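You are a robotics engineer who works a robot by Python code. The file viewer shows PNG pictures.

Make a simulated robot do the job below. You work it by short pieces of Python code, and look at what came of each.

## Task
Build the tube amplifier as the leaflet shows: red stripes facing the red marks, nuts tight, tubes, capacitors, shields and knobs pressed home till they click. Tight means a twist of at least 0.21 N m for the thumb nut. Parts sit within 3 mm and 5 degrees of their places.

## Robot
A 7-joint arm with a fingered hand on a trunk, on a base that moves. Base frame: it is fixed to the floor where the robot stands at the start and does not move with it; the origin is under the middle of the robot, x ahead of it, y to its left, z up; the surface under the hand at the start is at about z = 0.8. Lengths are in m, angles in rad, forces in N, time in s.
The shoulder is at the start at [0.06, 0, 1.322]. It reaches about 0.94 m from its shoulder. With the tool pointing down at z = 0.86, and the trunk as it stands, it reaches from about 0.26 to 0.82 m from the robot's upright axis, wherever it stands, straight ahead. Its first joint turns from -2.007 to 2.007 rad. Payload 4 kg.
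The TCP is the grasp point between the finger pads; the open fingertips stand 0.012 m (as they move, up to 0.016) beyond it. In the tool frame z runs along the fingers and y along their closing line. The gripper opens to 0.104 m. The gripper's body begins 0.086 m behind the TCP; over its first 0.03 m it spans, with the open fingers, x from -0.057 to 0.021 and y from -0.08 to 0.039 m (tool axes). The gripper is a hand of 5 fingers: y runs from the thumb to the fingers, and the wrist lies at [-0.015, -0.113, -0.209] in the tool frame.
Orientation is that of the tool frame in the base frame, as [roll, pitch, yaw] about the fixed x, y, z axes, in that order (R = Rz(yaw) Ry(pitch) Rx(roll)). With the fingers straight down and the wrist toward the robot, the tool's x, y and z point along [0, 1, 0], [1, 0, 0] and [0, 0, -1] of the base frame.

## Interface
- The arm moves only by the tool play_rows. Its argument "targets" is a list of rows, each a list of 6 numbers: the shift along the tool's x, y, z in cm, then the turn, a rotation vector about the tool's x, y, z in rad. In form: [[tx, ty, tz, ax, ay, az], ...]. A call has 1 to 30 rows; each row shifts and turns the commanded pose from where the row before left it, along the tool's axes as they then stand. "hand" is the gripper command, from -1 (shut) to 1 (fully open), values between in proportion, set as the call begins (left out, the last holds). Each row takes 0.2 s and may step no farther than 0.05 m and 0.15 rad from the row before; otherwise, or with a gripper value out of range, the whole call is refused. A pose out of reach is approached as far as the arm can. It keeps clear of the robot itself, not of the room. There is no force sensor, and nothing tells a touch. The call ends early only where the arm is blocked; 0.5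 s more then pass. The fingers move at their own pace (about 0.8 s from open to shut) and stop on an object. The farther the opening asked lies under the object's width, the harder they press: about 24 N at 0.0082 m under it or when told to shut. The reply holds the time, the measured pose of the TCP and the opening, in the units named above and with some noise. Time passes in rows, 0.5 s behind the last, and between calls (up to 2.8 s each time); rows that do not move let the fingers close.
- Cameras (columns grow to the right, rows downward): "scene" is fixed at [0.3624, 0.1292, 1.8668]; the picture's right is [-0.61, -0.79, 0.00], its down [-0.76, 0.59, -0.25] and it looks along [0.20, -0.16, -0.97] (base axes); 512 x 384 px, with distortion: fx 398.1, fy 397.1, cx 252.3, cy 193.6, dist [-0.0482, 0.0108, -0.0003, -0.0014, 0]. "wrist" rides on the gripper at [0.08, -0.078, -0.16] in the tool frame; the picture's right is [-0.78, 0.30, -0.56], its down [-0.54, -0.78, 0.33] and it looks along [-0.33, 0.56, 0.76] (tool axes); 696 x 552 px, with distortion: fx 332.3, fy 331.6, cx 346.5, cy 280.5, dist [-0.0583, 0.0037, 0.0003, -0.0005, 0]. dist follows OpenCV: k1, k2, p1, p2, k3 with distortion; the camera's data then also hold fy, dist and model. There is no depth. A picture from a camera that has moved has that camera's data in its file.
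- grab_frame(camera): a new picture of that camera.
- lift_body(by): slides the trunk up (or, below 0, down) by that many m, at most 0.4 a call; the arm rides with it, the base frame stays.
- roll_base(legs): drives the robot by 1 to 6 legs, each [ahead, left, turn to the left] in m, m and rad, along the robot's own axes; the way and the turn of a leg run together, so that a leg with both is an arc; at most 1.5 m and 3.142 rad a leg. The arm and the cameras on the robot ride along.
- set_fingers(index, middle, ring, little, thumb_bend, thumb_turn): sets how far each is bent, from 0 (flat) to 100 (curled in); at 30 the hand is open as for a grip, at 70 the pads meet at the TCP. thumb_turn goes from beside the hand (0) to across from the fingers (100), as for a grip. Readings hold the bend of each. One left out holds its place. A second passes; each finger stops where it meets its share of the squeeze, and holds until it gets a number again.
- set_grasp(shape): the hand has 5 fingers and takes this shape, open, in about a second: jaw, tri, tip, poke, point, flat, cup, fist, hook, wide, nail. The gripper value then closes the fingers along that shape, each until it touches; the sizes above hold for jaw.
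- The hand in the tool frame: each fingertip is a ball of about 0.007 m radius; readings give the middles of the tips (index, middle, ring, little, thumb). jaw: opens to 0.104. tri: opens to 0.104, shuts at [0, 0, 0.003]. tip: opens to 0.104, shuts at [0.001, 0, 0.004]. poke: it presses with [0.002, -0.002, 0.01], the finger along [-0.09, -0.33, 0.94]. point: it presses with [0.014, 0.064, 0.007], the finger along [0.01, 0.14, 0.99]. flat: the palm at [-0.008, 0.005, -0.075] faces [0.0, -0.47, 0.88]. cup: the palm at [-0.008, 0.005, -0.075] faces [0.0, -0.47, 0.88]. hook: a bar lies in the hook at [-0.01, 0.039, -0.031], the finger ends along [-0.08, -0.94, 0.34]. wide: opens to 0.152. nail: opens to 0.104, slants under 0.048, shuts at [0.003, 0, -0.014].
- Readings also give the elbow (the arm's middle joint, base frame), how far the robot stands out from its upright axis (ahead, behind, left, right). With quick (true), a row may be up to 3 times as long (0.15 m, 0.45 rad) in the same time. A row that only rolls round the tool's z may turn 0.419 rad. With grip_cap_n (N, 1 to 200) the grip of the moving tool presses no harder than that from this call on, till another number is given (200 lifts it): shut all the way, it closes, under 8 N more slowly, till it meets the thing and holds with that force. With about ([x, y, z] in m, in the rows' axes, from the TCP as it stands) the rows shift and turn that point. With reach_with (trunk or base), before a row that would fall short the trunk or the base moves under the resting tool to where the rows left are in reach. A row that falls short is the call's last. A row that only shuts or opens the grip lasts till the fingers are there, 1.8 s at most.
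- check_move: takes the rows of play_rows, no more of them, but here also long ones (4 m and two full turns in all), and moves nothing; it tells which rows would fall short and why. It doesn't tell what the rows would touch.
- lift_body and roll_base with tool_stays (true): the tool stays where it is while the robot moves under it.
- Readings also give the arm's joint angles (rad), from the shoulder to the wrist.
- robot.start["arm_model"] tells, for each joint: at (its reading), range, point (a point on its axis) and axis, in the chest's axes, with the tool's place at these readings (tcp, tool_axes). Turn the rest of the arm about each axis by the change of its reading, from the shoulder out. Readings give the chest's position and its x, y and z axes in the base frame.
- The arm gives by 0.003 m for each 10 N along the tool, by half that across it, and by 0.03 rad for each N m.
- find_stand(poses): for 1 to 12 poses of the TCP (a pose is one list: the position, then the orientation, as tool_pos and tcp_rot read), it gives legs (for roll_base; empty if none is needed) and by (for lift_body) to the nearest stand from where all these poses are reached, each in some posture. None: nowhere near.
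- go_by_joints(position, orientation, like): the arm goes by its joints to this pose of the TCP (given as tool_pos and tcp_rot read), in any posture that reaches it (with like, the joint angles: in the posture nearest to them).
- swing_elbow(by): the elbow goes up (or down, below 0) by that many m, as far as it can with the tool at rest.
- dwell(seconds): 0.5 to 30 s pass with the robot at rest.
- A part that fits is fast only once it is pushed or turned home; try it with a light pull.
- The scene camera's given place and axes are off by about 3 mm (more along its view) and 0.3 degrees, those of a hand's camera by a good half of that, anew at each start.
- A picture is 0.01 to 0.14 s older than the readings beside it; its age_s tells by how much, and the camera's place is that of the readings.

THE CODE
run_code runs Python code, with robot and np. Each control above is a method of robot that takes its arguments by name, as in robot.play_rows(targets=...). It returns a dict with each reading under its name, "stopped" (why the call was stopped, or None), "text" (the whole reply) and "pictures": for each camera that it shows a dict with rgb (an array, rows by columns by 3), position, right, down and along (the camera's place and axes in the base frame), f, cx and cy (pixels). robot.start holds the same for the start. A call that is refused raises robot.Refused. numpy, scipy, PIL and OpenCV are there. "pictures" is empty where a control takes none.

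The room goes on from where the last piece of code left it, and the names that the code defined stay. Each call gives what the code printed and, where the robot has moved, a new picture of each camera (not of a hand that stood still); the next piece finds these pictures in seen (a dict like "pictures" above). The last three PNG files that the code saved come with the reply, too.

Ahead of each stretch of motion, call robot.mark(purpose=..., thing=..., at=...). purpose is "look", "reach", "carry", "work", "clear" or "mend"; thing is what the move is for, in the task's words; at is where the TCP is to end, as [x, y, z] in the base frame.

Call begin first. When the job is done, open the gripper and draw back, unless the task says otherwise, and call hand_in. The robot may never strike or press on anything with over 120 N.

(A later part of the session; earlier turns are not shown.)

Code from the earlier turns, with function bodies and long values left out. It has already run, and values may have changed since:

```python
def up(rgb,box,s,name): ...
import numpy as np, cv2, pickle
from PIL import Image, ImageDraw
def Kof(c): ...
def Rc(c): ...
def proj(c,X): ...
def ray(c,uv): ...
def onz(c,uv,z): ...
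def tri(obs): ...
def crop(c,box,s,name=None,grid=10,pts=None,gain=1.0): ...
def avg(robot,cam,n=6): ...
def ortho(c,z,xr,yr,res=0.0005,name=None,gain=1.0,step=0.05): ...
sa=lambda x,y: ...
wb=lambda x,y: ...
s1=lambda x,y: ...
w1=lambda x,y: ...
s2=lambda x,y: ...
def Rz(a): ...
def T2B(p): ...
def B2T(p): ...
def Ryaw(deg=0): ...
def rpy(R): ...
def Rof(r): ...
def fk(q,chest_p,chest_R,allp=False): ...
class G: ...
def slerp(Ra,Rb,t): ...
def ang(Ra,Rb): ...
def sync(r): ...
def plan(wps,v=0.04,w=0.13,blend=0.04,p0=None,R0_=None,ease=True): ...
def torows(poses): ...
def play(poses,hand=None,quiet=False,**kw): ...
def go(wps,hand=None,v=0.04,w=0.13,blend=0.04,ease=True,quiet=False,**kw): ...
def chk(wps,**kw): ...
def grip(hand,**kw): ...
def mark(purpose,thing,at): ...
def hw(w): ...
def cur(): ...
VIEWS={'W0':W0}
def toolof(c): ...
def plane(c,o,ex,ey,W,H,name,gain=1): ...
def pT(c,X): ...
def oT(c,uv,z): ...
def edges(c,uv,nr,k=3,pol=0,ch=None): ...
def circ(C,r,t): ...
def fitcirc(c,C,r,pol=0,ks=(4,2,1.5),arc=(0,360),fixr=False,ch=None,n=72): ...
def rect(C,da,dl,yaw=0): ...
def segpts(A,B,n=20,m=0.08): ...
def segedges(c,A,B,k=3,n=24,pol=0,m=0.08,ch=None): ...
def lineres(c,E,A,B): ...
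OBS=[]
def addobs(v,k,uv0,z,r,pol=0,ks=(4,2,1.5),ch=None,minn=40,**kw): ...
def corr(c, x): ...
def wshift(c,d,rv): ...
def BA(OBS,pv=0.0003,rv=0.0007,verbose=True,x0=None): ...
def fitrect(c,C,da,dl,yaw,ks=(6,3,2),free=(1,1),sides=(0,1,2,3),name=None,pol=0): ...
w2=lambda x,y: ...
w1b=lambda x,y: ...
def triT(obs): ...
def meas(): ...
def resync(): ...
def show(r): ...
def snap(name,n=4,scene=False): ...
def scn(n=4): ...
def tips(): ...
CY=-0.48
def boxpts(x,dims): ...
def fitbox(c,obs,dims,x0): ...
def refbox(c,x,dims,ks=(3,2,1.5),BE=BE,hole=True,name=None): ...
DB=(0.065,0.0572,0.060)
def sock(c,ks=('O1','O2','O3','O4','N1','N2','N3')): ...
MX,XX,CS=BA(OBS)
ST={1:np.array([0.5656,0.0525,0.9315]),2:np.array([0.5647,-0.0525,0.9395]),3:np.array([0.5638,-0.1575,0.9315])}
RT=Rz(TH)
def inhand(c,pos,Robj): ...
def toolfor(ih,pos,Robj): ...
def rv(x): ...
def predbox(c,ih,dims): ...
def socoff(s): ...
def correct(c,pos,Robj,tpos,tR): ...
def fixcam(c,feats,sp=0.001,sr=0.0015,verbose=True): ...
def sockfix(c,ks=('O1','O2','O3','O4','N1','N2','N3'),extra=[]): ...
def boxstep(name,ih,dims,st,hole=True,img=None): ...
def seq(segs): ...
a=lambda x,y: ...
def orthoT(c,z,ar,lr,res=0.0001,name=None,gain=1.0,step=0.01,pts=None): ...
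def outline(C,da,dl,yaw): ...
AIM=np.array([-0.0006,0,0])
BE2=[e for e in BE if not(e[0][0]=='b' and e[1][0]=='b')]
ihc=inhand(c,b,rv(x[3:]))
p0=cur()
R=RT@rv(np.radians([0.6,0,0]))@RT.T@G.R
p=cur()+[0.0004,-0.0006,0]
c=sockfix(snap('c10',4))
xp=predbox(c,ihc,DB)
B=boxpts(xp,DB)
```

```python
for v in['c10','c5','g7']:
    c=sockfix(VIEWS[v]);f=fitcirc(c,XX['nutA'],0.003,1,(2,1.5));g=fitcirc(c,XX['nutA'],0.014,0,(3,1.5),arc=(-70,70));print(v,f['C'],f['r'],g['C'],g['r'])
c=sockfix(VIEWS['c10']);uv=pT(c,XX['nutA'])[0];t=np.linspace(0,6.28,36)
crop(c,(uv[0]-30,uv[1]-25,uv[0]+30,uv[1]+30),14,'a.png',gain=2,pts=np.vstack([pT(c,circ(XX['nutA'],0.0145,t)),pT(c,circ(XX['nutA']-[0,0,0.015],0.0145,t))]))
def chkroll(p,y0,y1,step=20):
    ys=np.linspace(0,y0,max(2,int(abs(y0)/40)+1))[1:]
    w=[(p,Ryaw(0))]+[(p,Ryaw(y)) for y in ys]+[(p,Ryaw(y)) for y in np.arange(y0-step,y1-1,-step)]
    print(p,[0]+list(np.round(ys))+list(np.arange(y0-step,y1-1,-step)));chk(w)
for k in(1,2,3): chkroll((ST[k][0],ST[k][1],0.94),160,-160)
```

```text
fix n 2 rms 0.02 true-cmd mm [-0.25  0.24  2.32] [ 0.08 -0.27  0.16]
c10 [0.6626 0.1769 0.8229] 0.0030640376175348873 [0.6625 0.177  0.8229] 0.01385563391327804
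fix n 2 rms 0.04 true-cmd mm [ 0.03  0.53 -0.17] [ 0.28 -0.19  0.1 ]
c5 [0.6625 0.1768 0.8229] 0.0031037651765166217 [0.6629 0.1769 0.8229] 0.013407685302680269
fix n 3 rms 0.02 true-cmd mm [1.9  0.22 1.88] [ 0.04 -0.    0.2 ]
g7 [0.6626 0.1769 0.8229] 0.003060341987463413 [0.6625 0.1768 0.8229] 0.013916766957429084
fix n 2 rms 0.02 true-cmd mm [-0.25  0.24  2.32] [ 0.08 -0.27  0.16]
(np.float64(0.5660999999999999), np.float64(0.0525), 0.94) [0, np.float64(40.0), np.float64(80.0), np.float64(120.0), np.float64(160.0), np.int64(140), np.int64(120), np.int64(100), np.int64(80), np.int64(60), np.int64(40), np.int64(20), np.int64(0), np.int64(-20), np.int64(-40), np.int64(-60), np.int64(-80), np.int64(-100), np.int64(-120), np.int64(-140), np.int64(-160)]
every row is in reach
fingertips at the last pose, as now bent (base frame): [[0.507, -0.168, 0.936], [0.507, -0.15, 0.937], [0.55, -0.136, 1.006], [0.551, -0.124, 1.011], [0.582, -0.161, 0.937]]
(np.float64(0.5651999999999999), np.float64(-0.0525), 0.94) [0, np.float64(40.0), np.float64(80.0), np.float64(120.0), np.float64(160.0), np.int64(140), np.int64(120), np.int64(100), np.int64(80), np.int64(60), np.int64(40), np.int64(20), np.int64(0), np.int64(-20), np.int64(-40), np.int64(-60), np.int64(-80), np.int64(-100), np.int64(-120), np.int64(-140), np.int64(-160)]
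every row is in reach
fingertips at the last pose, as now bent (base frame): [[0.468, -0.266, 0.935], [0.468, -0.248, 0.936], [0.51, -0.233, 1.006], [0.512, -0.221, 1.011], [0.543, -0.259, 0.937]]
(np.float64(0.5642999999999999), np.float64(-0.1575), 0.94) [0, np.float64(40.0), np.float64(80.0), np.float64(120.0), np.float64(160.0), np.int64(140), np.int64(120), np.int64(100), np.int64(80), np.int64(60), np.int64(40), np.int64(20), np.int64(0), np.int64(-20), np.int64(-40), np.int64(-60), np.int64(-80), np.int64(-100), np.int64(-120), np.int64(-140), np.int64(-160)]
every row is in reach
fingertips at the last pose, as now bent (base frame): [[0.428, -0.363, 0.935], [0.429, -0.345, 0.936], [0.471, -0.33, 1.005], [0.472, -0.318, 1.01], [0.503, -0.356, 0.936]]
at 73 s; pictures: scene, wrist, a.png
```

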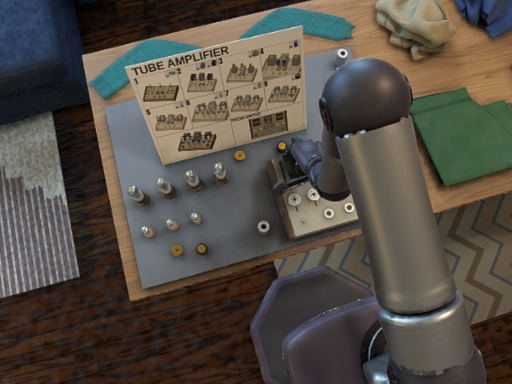

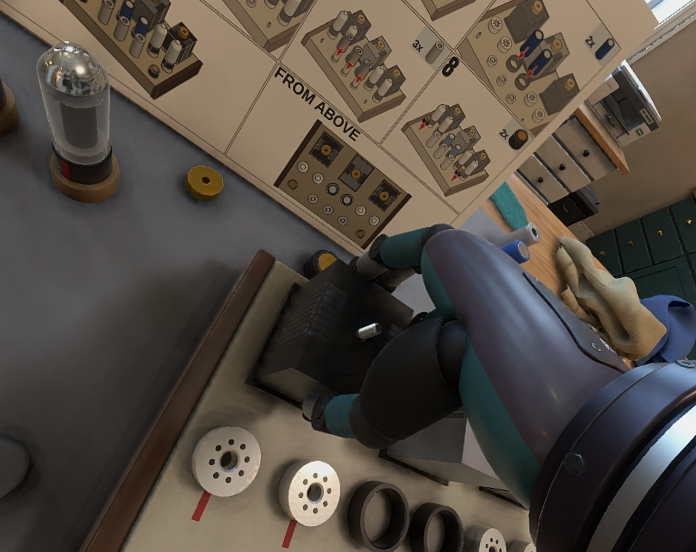

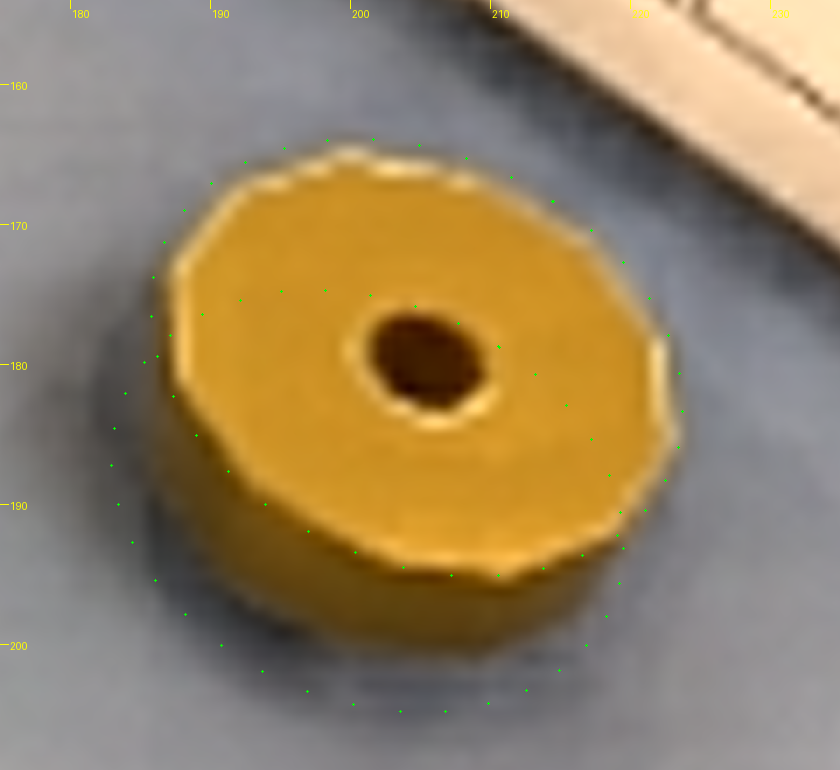

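```python
ims=[]
for v in['W0','W1','W3','g1','g7','c10']:
    c=CS[v] if v in CS else sockfix(VIEWS[v]);uv=pT(c,XX['nutA'])[0]
    ims.append(np.array(crop(c,(uv[0]-25,uv[1]-22,uv[0]+25,uv[1]+28),10,gain=2,grid=0,pts=np.vstack([pT(c,circ(XX['nutA'],0.014,t)),pT(c,circ(XX['nutA']-[0,0,0.015],0.014,t))]))))
ims=[cv2.resize(i,(500,500)) for i in ims]
Image.fromarray(np.vstack([np.hstack(ims[:3]),np.hstack(ims[3:])])).save('a.png')
crop(VIEWS['b1'],(0,250,140,420),7,'b.png',gain=1.8)
```

```text
fix n 3 rms 0.02 true-cmd mm [1.9  0.22 1.88] [ 0.04 -0.    0.2 ]
fix n 2 rms 0.02 true-cmd mm [-0.25  0.24  2.32] [ 0.08 -0.27  0.16]
at 73 s; pictures: a.png, b.png
```

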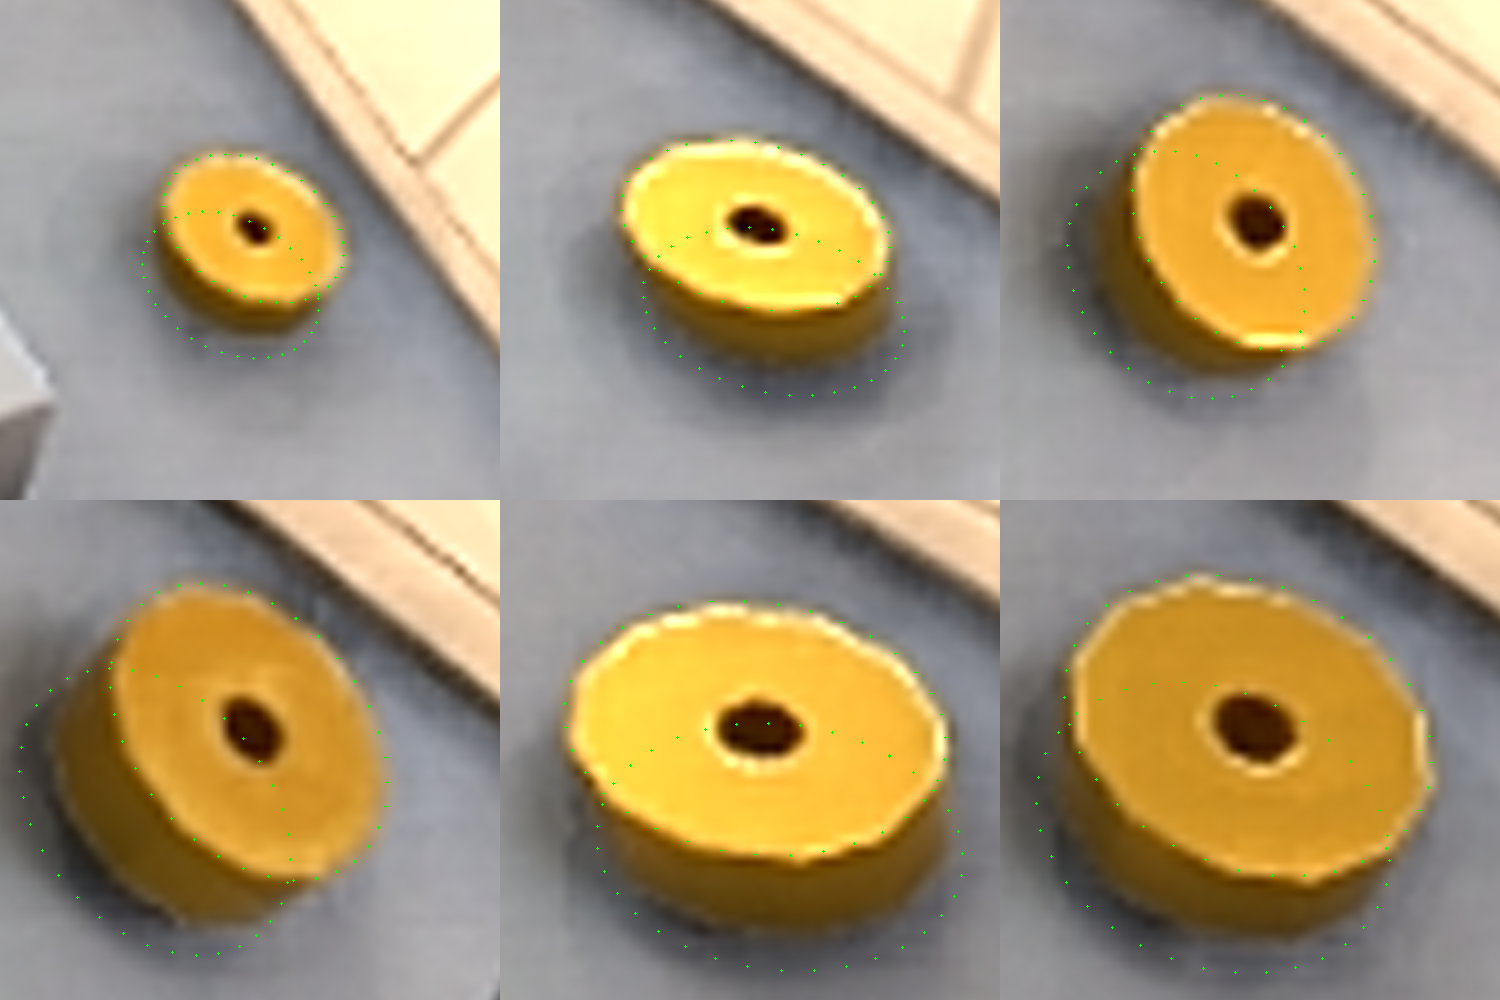

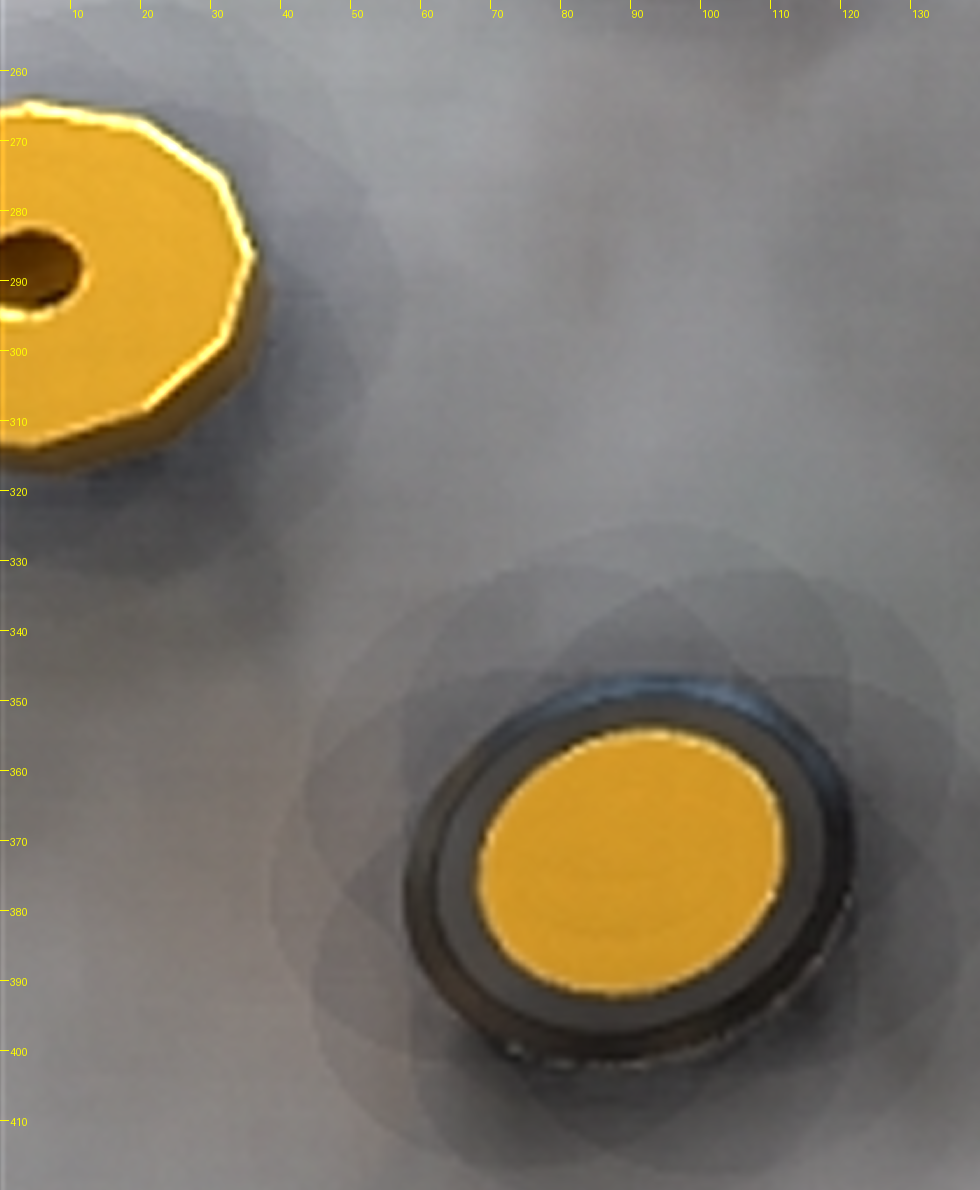

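```python
def ptool(c,P):
    p,R=c['tool'];return proj(c,p+np.atleast_2d(P)@R.T)
def ontoolx(c,uv,x):
    p,R=c['tool'];o=R.T@(c['position']-p);d=R.T@ray(c,uv)[0];return o+d*(x-o[0])/d[0]
c=VIEWS['c1'];tp=np.array(c['r']['fingertips'])
def ballpts(c,P,r=0.007):
    p,R=c['tool'];o=R.T@(c['position']-p);d=(P-o)/np.linalg.norm(P-o);u=np.cross(d,[0,0,1]);u/=np.linalg.norm(u);w=np.cross(d,u)
    return ptool(c,P+r*(np.outer(np.cos(t),u)+np.outer(np.sin(t),w)))
crop(c,(270,200,500,480),5,'a.png',gain=1.7,grid=20,pts=np.vstack([ballpts(c,q) for q in tp]))
# leaflet corners
for nm,obs in {'BR':[('W1',w1b(722,286)),('W2',w2(932,241)),('W0',wb(1047,318))],'BL':[('W0',w1(906,297)),('W3',(136.5,107.5)),('SW1',s1(440,209))],'TR':[('W0',(455,131)),('W3',(661,154)),('SW1',(302.7,26))]}.items(): print(nm,triT(obs))
for nm,uv,x in [('DIP',(354,259),0.016),('PIP',(376,243.5),0.017)]: print(nm,'w73',ontoolx(VIEWS['g2'],uv,x))
for nm,uv,x in [('DIP',(353,262),0.016),('PIP',(376.5,245),0.017),('thumbIP',(319,409),0.009)]: print(nm,'w55',ontoolx(VIEWS['c5'],uv,x))
```

```text
BR (array([ 0.6938, -0.0304,  0.8103]), [[0.0, 0.0], [0.3, -0.2], [-0.3, 0.1]])
BL (array([0.6978, 0.3882, 0.8156]), [[-0.3, -0.0], [-0.7, 0.1], [0.1, -0.3]])
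TR (array([ 0.8405, -0.0334,  1.0737]), [[-0.9, 0.3], [1.1, 0.7], [-0.3, -0.5]])
DIP w73 [ 0.016   0.0454 -0.0115]
PIP w73 [ 0.017   0.0447 -0.0346]
DIP w55 [ 0.016   0.0429 -0.0118]
PIP w55 [ 0.017   0.0429 -0.0358]
thumbIP w55 [ 0.009  -0.0451 -0.0202]
at 73 s; pictures: a.png
```

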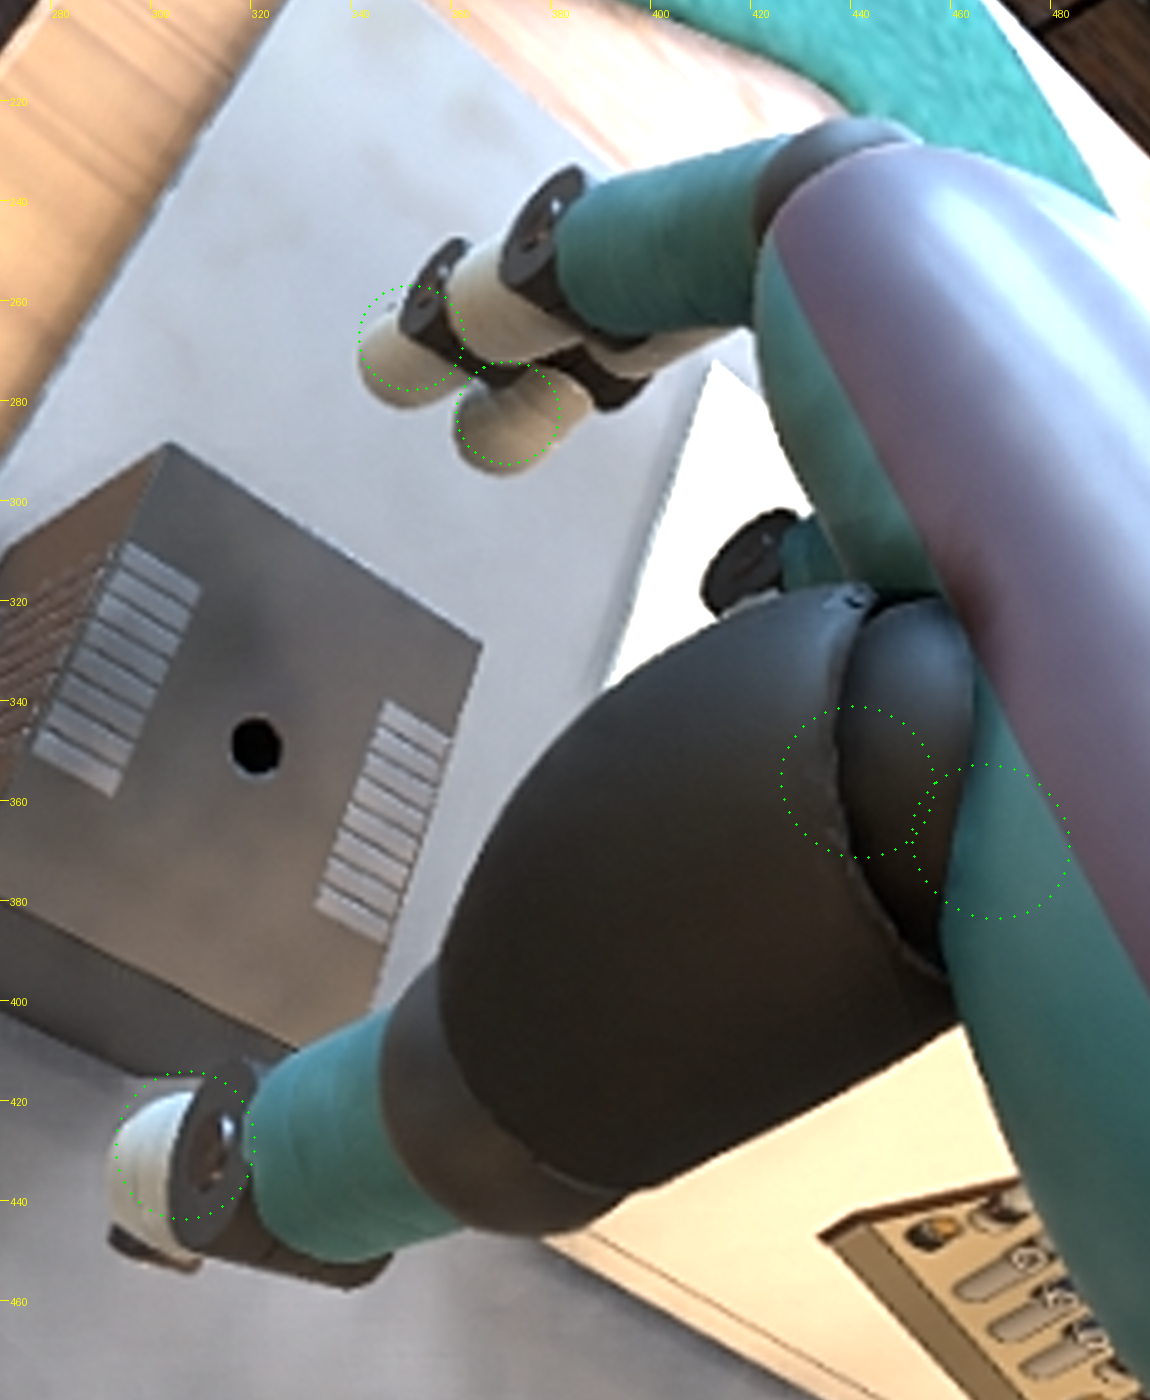

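```python
dm=np.array([0.0005,0.0016,-0.001]);dw=np.array([0.0016,0.0005,0.001])
MX=MX.copy();MX[:3]+=dm
for k in XX: XX[k]=XX[k]+dw
for k in ST: ST[k]=ST[k]+dw
for v in CS: CS[v]=wshift(CS[v],T2B(dw),np.zeros(3))
for v in VIEWS:
    if 'tool' in VIEWS[v]: VIEWS[v]=corr(VIEWS[v],MX)
def go(wps,hand=None,v=0.04,w=0.13,blend=0.04,ease=True,quiet=False,settle=1,**kw):
    ps=plan([(T2B(p),R) for p,R in wps],v,w,blend,ease=ease)
    return play(ps+[ps[-1]]*settle,hand,quiet,**kw)
mark('clear','second black transformer',(0.567,0.053,0.96))
r=grip(hw(0.084),quiet=True)
r=go([((0.5667,0.0526,0.95),None)],v=0.03,ease=False,settle=0,quiet=True)
mark('reach','thumb nut',(XX['nutA'][0],XX['nutA'][1],0.8225))
r=go([((0.575,0.07,0.985),Ryaw(12)),((0.655,0.177,0.97),Ryaw(75)),((0.6642,0.1774,0.93),Ryaw(90)),((0.6642,0.1774,0.865),Ryaw(90))],hand=hw(0.048),blend=0.03);tips()
c=snap('n1',4);f=fitcirc(c,XX['nutA'],0.003,1,(5,3,1.5));print(f['C']-XX['nutA'],f['r'],f['n'])
```

```text
t 79.9 cmd [0.6642 0.1774 0.865 ] err mm [0.2  1.37 1.31] deg [ 0.29 -0.15  0.2 ] w 0.0474 q [ 0.03  1.46  0.1   1.09 -2.3  -0.81  0.89] stop None
[52.0, 52.0, 95.0, 96.0, 52.0, 100.0] [[0.0078, 0.0308, 0.0037], [-0.0094, 0.0313, 0.0031], [0.0003, -0.0321, 0.004]]
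[0.0021 0.0013 0.    ] 0.0031041243950554465 72
at 80 s; pictures: scene, wrist
```

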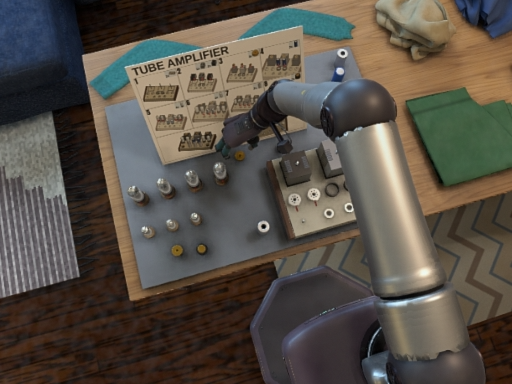

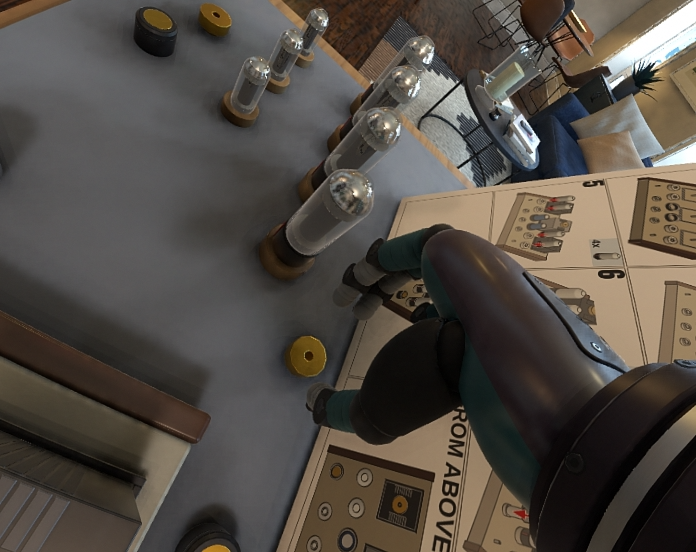

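```python
r=go([((0.6655,0.1774,0.85),Ryaw(90)),((0.6655,0.1774,0.8225),Ryaw(90))],v=0.015,quiet=False)
c=snap('n2',2);f=fitcirc(c,XX['nutA'],0.003,1,(5,3,1.5));print(f['C']-XX['nutA'],f['r'],f['n'],'in tool',c['tool'][1].T@(T2B(f['C'])-c['tool'][0]))
```

```text
t 81.4 cmd [0.6655 0.1774 0.8225] err mm [-1.25  1.67  0.29] deg [ 0.23 -0.05  0.08] w 0.0474 q [ 0.02  1.57  0.1   0.97 -2.31 -0.81  0.88] stop None
[0.0003 0.0007 0.    ] 0.003167098764708477 72 in tool [-0.0004 -0.0007 -0.0011]
at 81 s; pictures: scene, wrist
```

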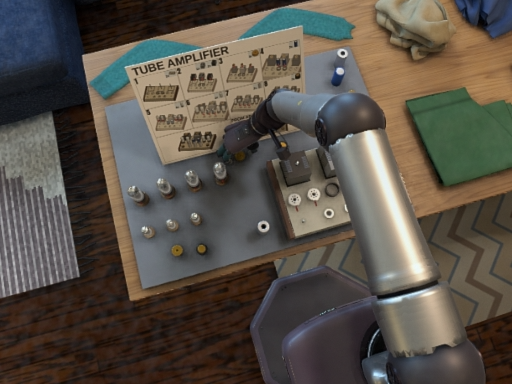

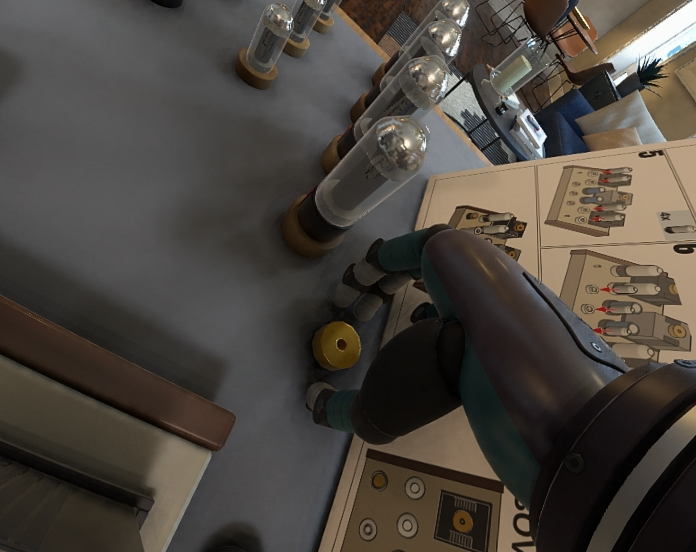

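```python
r=grip(-1);tips();c=snap('n3',3)
mark('carry','thumb nut',(ST[1][0],ST[1][1],0.946))
poses=[(T2B(cur()+[0,0,z]),G.R) for z in(0.004,0.014)]
ps=plan([(T2B((0.66,0.177,0.93)),Ryaw(90)),(T2B((0.63,0.14,0.985)),Ryaw(110)),(T2B((ST[1][0],ST[1][1],0.985)),Ryaw(160)),(T2B((ST[1][0],ST[1][1],0.972)),Ryaw(160))],v=0.035,blend=0.035,p0=poses[-1][0])
r=play(poses+ps+ps[-1:]);tips()
c=snap('n4',4)
ims=[np.array(crop(VIEWS[v],(270,250,410,420),5,gain=1.8)) for v in('n3','n4')]
Image.fromarray(np.hstack(ims)).save('a.png')
```

```text
t 83.3 cmd [0.6655 0.1774 0.8225] err mm [-1.46  1.54  0.28] deg [ 0.23 -0.05  0.11] w 0.0212 q [ 0.03  1.57  0.1   0.97 -2.31 -0.81  0.88] stop None
[63.0, 64.0, 97.0, 98.0, 60.0, 100.0] [[0.009, 0.0163, 0.0039], [-0.0074, 0.0159, 0.0038], [0.001, -0.0191, 0.0015]]
t 87.1 cmd [0.5677 0.053  0.972 ] err mm [-1.86  2.78 -0.16] deg [0.19 0.13 0.35] w 0.0195 q [-0.22  1.25 -0.42  1.26 -2.56 -1.4  -0.05] stop None
[64.0, 64.0, 100.0, 100.0, 61.0, 100.0] [[0.0091, 0.0155, 0.0026], [-0.0074, 0.0151, 0.0043], [-0.0004, -0.0188, 0.0028]]
at 87 s; pictures: scene, wrist, a.png
```

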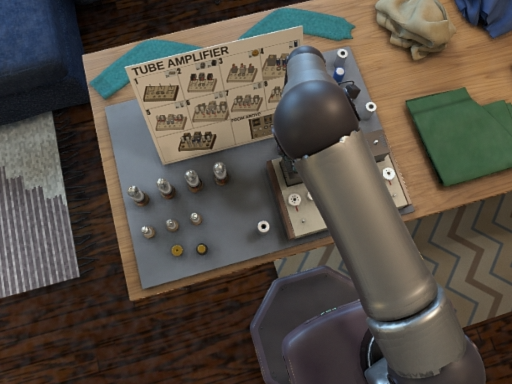

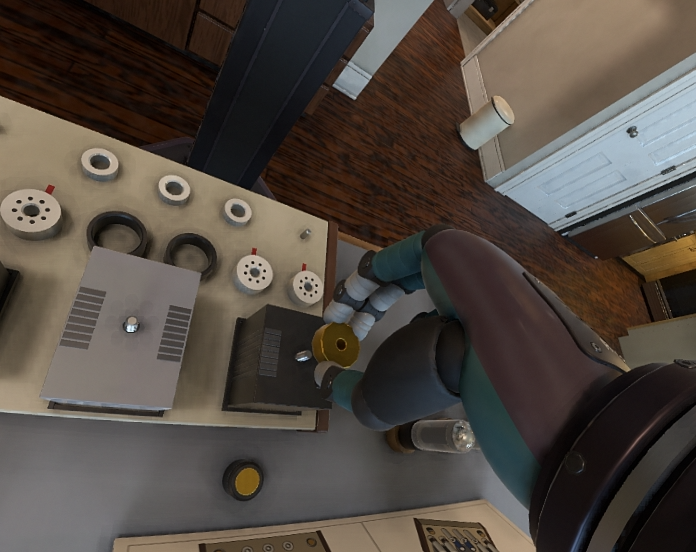

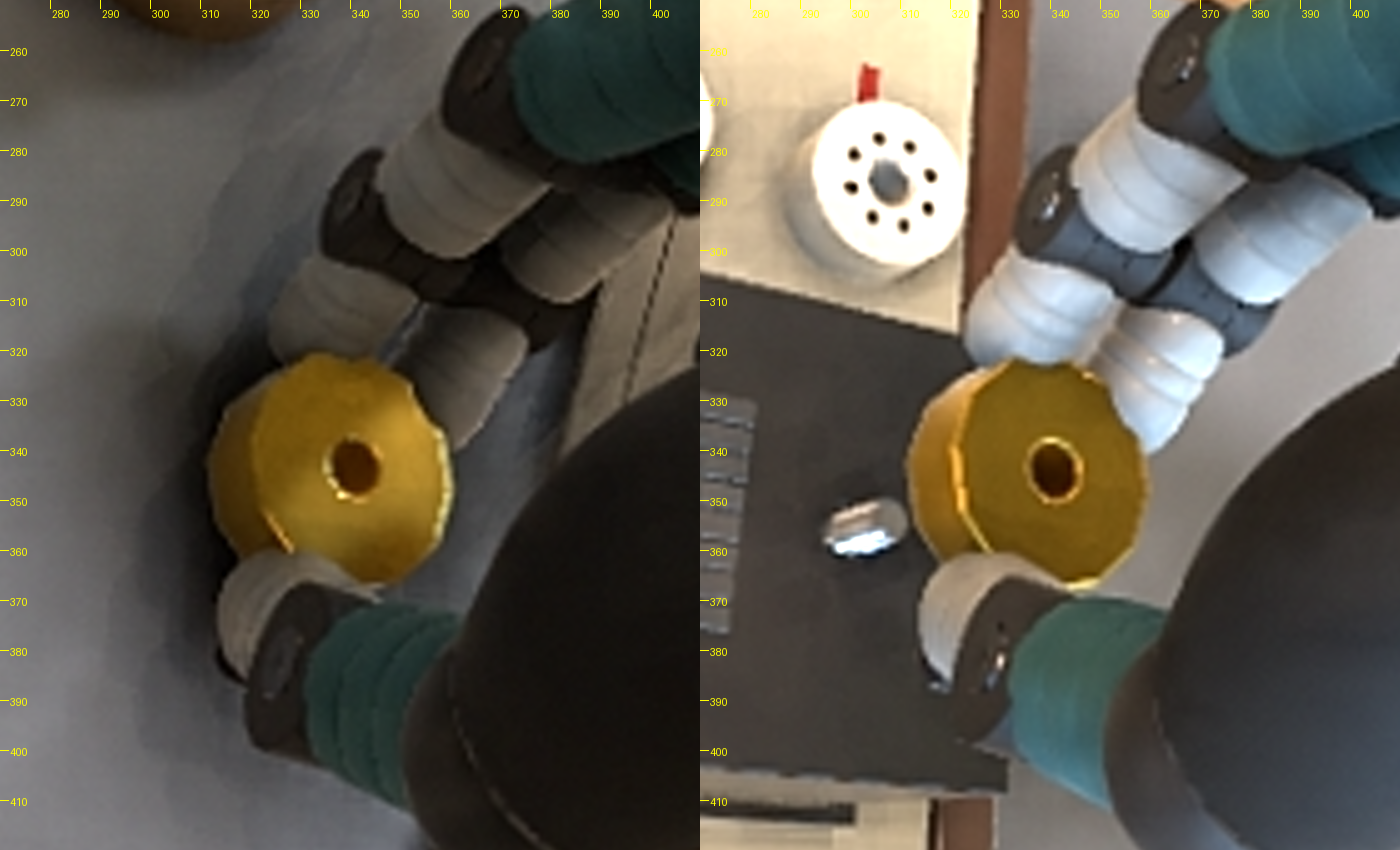

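```python
def addsock(v,ks=('O1','O2','O3','O4','N1','N2','N3')):
    c=VIEWS[v]
    for k in ks:
        uv=pT(c,XX[k])[0]
        if not(10<uv[0]<686 and 10<uv[1]<542): continue
        f=fitcirc(c,XX[k],0.016 if k[0]=='O' else 0.0122,-1,ks=(7,4,2,1.5))
        if f and f['n']>58 and np.linalg.norm(f['C']-XX[k])<0.005:
            OBS[:]=[o for o in OBS if not(o[0]==v and o[1]==k)];OBS.append((v,k,f['uv']))
            if v=='n4': print(v,k,(f['C']-XX[k])*1e3,f['n'])
for v in['n4','g3','g5','g7','b3','b4','c3','c4','c10']: addsock(v)
for v in['n1','n2','g3','g5','g7','c3','c4','c10']: addobs(v,'nutA',pT(VIEWS[v],XX['nutA'])[0],XX['nutA'][2],0.003,1,(5,3,1.5))
XXold=dict(XX)
MX,XX,CS=BA(OBS,pv=0.0008,rv=0.0007)
for v in CS: CS[v]['rgb']=VIEWS[v]['rgb']
```

```text
n4 O1 [-1.8898  2.8779  0.    ] 67
n4 O2 [-1.8547  2.6411  0.    ] 72
n4 O3 [-1.9289  2.2158  0.    ] 63
n4 N1 [-2.0768  2.6169  0.    ] 72
n4 N2 [-2.1135  2.5236  0.    ] 72
n4 N3 [-2.1072  2.3728  0.    ] 72
n1 nutA [0.6666 0.179  0.8239] 0.0031 0.06 72
n2 nutA [0.6647 0.1784 0.8239] 0.0032 0.05 72
g3 nutA [0.664  0.1782 0.8239] 0.003 0.08 72
g5 nutA [0.6644 0.1778 0.8239] 0.003 0.07 72
g7 nutA [0.6651 0.1755 0.8239] 0.0031 0.05 72
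c3 nutA [0.6633 0.1767 0.8239] 0.003 0.07 72
c4 nutA [0.6648 0.178  0.8239] 0.003 0.05 72
c10 nutA [0.6641 0.177  0.8239] 0.0031 0.05 72
mount [ 2.0072  1.0498 -0.1797] [ 0.3935 -0.148  -0.017 ] sd [0.4825 0.5587 1.6956] [0.0878 0.0523 0.0997] cost 25.147931986360316
SW1 [-0.85 -0.99 -2.45] [-0.048  0.154 -0.122] rms 0.06
W0 [-0.73 -0.35 -0.22] [-0.01   0.012 -0.034] rms 0.03
W1 [0.89 0.05 0.49] [-0.037 -0.081  0.002] rms 0.03
W2 [-0.03  0.05 -0.53] [ 0.014 -0.014 -0.012] rms 0.05
W3 [-0.13 -0.3   0.21] [-0.008  0.007  0.024] rms 0.03
b3 [-1.33 -0.41  0.21] [-0.004  0.009 -0.002] rms 0.02
b4 [ 0.01 -0.36  0.01] [-0.003 -0.    -0.002] rms 0.01
c10 [0.04 0.42 0.32] [ 0.006 -0.008 -0.011] rms 0.02
c3 [0.99 0.56 0.37] [ 0.011 -0.008  0.031] rms 0.03
c4 [-0.29 -0.71 -0.05] [ 0.005 -0.     0.034] rms 0.06
g1 [ 0.34  0.18 -0.08] [ 0.    -0.004 -0.027] rms 0.03
g2 [-0.08 -0.01  1.14] [-0.045  0.022 -0.025] rms 0.08
g3 [ 0.42 -0.2  -0.15] [-0.024  0.008 -0.082] rms 0.06
g5 [-0.08 -0.51  0.05] [ 0.     0.001 -0.011] rms 0.04
g7 [-0.46  1.34 -0.28] [ 0.037 -0.008  0.095] rms 0.04
n1 [-1.45  0.21 -0.22] [0.001 0.007 0.003] rms 0.01
n2 [0.11 0.58 0.3 ] [ 0.004 -0.002  0.001] rms 0.01
n4 [ 0.71 -0.28 -0.77] [-0.003 -0.011  0.005] rms 0.03
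N1 [0.4325 0.0052 0.8671]
N2 [ 0.432  -0.0498  0.8671]
N3 [ 0.4315 -0.1048  0.8671]
O1 [0.4912 0.0798 0.872 ]
O2 [0.4907 0.0277 0.872 ]
O3 [ 0.4893 -0.1283  0.872 ]
O4 [ 0.4889 -0.1803  0.872 ]
Tb1 [0.514  0.2447 0.8681]
Tg [0.546  0.1685 0.876 ]
nutA [0.664  0.1785 0.823 ]
shA [0.4468 0.1763 0.8679]
shB [ 0.685  -0.2062  0.8673]
shC [ 0.8669 -0.1881  0.8671]
at 87 s; pictures: none, as the robot has not moved
```

```python
dz=np.array([0,0,MX[2]+0.0012]);MX=MX.copy();MX[2]=-0.0012
for k in XX: XX[k]=XX[k]+dz
for v in CS: CS[v]=wshift(CS[v],dz,np.zeros(3))
for v in VIEWS:
    if 'tool' in VIEWS[v]: VIEWS[v]=corr(VIEWS[v],MX)
sh=np.mean([XX[k]-XXold[k] for k in('O1','O2','O3','O4')],0);print(sh)
for k in ST: ST[k]=ST[k]+sh-[0.0004,0,0]
print(ST)
t=np.linspace(0,2*np.pi,25)[:-1]
L=[('g5',1),('g7',1),('c10',1),('n4',1),('b4',2),('b12',2),('n4',2),('b12',3)];ims=[];SV={}
for v,k in L:
    c=SV[v]=sockfix(VIEWS[v]);uv=pT(c,ST[k])[0];box=(int(uv[0])-15,int(uv[1])-15,int(uv[0])+15,int(uv[1])+15);print(v,k,box,uv)
    ims.append(np.array(crop(c,box,12,grid=5,pts=np.vstack([pT(c,circ(ST[k],0.0022,t)),uv]),gain=1.3)))
Image.fromarray(np.vstack([np.hstack(ims[:4]),np.hstack(ims[4:])])).save('a.png')
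```

```text
[-0.0006  0.001   0.0001]
{1: array([0.5667, 0.054 , 0.9326]), 2: array([ 0.5658, -0.051 ,  0.9406]), 3: array([ 0.5649, -0.156 ,  0.9326])}
fix n 5 rms 0.03 true-cmd mm [ 1.4  -0.52 -0.44] [ 0.01 -0.1   0.48]
g5 1 (147, 271, 177, 301) [162.9296 286.344 ]
fix n 3 rms 0.01 true-cmd mm [1.87 0.32 1.77] [ 0.04 -0.    0.18]
g7 1 (152, 222, 182, 252) [167.8379 237.4639]
fix n 2 rms 0.02 true-cmd mm [-0.23  0.29  2.43] [ 0.08 -0.27  0.16]
c10 1 (362, 313, 392, 343) [377.6228 328.0718]
fix n 6 rms 0.02 true-cmd mm [-1.18  2.52 -0.93] [0.18 0.1  0.36]
n4 1 (293, 338, 323, 368) [308.2735 353.2881]
fix n 3 rms 0.01 true-cmd mm [ 1.36 -1.39 -0.58] [ 0.06 -0.31  0.03]
b4 2 (146, 247, 176, 277) [161.7903 262.4595]
fix n 2 rms 0.01 true-cmd mm [0.86 1.34 1.64] [-0.03 -0.26  0.24]
b12 2 (169, 172, 199, 202) [184.4763 187.9425]
fix n 6 rms 0.02 true-cmd mm [-1.18  2.52 -0.93] [0.18 0.1  0.36]
n4 2 (116, 304, 146, 334) [131.559  319.7126]
fix n 2 rms 0.01 true-cmd mm [0.86 1.34 1.64] [-0.03 -0.26  0.24]
b12 3 (365, 311, 395, 341) [380.4472 326.1921]
at 87 s; pictures: a.png
```

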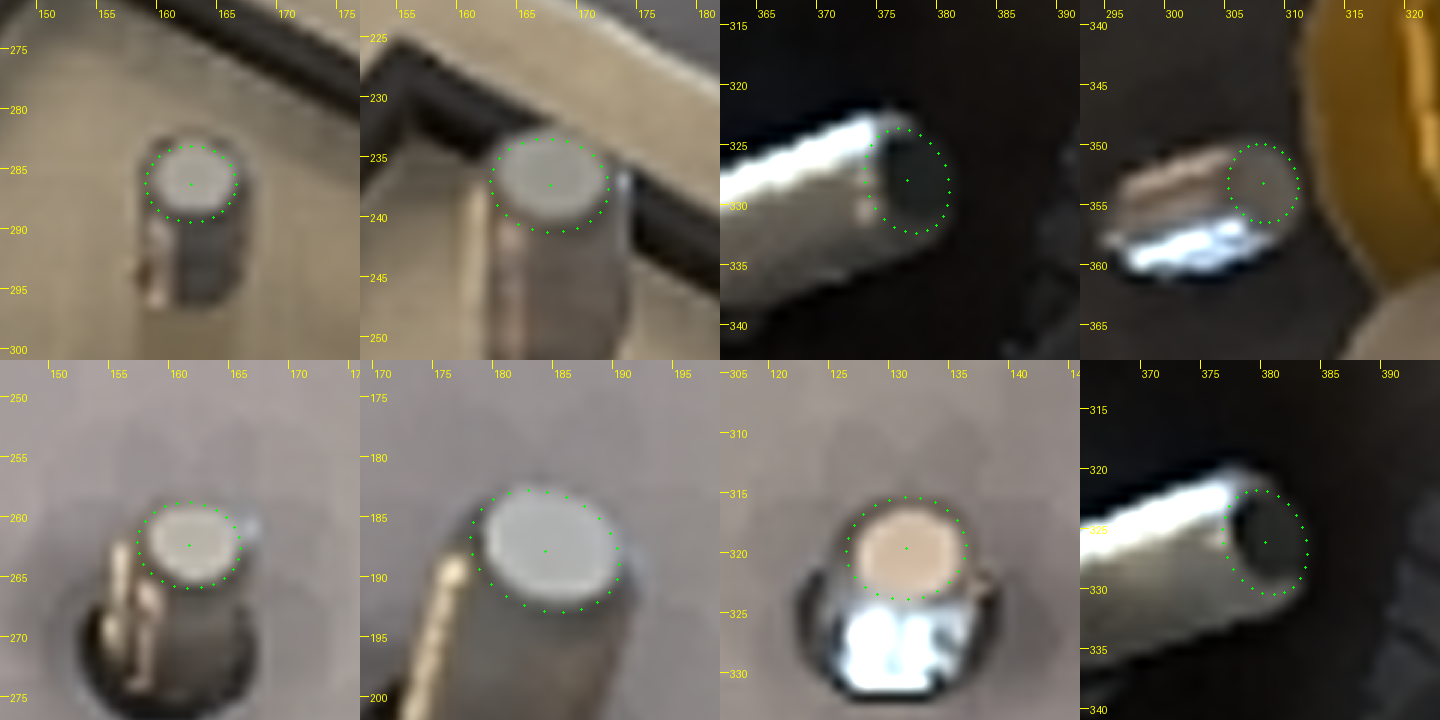

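```python
for k in ST: ST[k][0]+=0.0002
def ontoolz(c,uv,z):
    p,R=c['tool'];o=R.T@(c['position']-p);d=R.T@ray(c,uv)[0];return o+d*(z-o[2])/d[2]
c=VIEWS['n3'];f=fitcirc(c,XX['nutA']+[0.0005,0.001,0],0.003,1,(4,2,1.5));print(f['uv'],f['C'],f['r'],XX['nutA'])
ihN=inhand(c,f['C'],np.eye(3));print(ihN[0])
c=SV['n4'];p,R=c['tool'];top=B2T(p+R@ihN[0]);f=fitcirc(c,top,0.003,1,(3,2,1.5));print(f['uv'],f['C']-top,f['r'])
ihN=(inhand(c,f['C'],np.eye(3))[0],ihN[1]);print(ihN[0]);top=f['C']
Rn=RT.T@R@ihN[1];print('top-stud',(top-ST[1])*1e3,'axis',np.degrees(Rn[:,2]))
crop(c,(290,300,380,390),11,'a.png',gain=1.5,pts=np.vstack([pT(c,circ(top,0.0139,t)),pT(c,circ(top-[0,0,0.01],0.0139,t)),pT(c,circ(top,0.003,t))]))
```

```text
[341.0111 343.3972] [0.6632 0.1779 0.824 ] 0.0031859013716443374 [0.664  0.1785 0.824 ]
[ 0.0009 -0.001  -0.0012]
[340.6635 344.0208] [ 0.0004 -0.0002  0.    ] 0.0029729619799783043
[ 0.001  -0.0015 -0.0012]
top-stud [ 0.6478  0.1106 39.6616] axis [-0.1017 -0.0556 57.2957]
at 87 s; pictures: a.png
```

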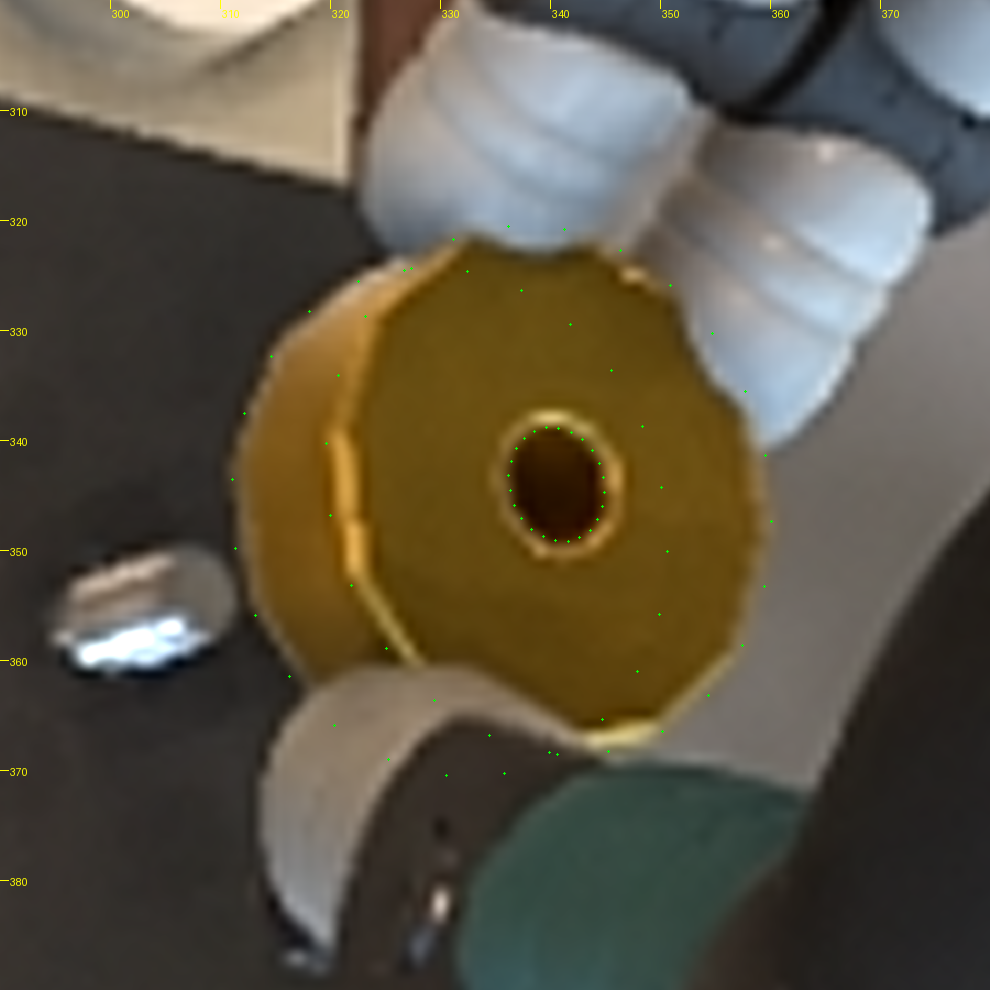

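```python
def nutlook(name,k,zin=None):
    global ihN
    c=sockfix(snap(name,3));p,R=c['tool'];top=B2T(p+R@ihN[0]);f=fitcirc(c,top,0.003,1,(3,2,1.5))
    print('hole uv',np.round(f['uv'],2),'n',f['n'],'top-stud',np.round((f['C']-ST[k])*1e3,2),'pred',np.round((top-ST[k])*1e3,2));return c,f['C']
p=cur()+[-0.0006,-0.0001,-0.023]
r=go([(p,None)],v=0.009)
c,top=nutlook('n5',1)
```

```text
t 88.7 cmd [0.5671 0.0529 0.949 ] err mm [-1.76  2.63 -0.21] deg [ 0.24 -0.06  0.34] w 0.0196 q [-0.21  1.29 -0.42  1.24 -2.55 -1.38 -0.06] stop None
fix n 5 rms 0.04 true-cmd mm [-2.06  1.44  0.83] [0.2  0.01 0.34]
hole uv [339.99 343.13] n 72 top-stud [-1.29 -1.55 18.42] pred [-0.84 -1.07 18.42]
at 89 s; pictures: scene, wrist
```

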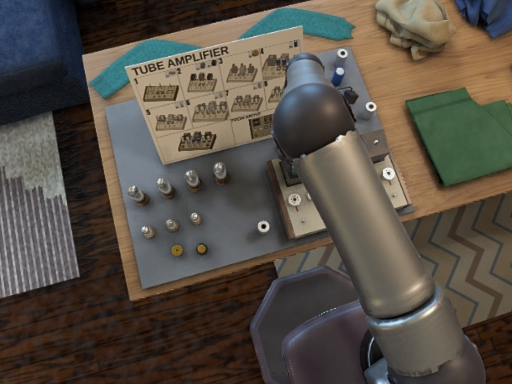

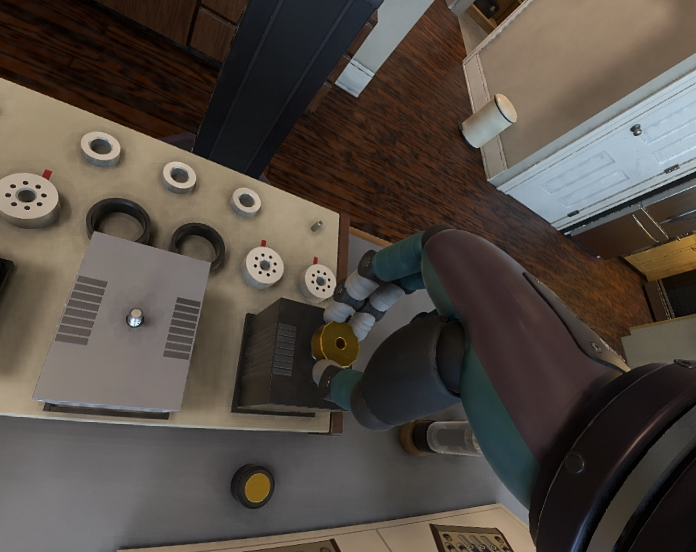

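```python
p=cur()+np.r_[(ST[1]-top)[:2],-0.002]
r=go([(p,None)],v=0.003,ease=False)
c,top=nutlook('n6',1)
```

```text
t 89.4 cmd [0.5684 0.0544 0.947 ] err mm [-2.38  0.34  0.95] deg [0.23 0.04 0.39] w 0.0196 q [-0.21  1.3  -0.41  1.24 -2.54 -1.38 -0.05] stop None
fix n 5 rms 0.03 true-cmd mm [-2.31  1.    0.97] [0.23 0.04 0.34]
hole uv [340.01 343.15] n 72 top-stud [-0.24 -0.43 16.56] pred [ 0.2   0.04 16.56]
at 89 s; pictures: scene, wrist
```

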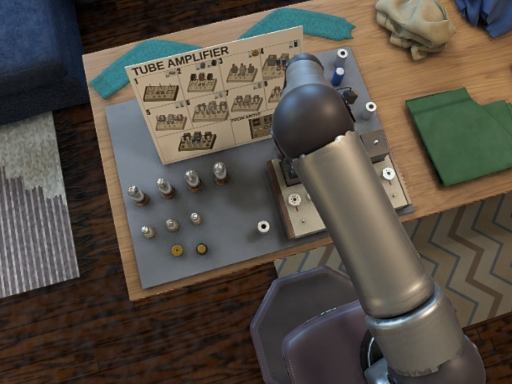

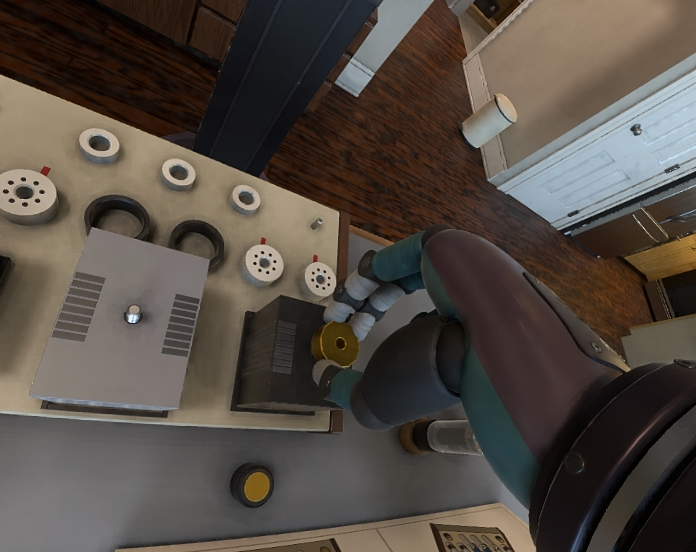

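```python
p=cur()+np.r_[(ST[1]-top)[:2],-0.005]
r=go([(p,None)],v=0.002,ease=False)
c,top=nutlook('n7',1)
crop(c,(290,300,380,390),9,'a.png',gain=1.5)
```

```text
t 90.3 cmd [0.5686 0.0549 0.942 ] err mm [-2.09  0.71  0.61] deg [0.08 0.08 0.36] w 0.0196 q [-0.21  1.31 -0.41  1.23 -2.54 -1.38 -0.05] stop None
fix n 5 rms 0.03 true-cmd mm [-2.13  1.45  1.28] [0.15 0.09 0.37]
hole uv [340.4  344.01] n 72 top-stud [ 0.65  0.74 11.87] pred [ 0.63  0.92 11.87]
at 90 s; pictures: scene, wrist, a.png
```

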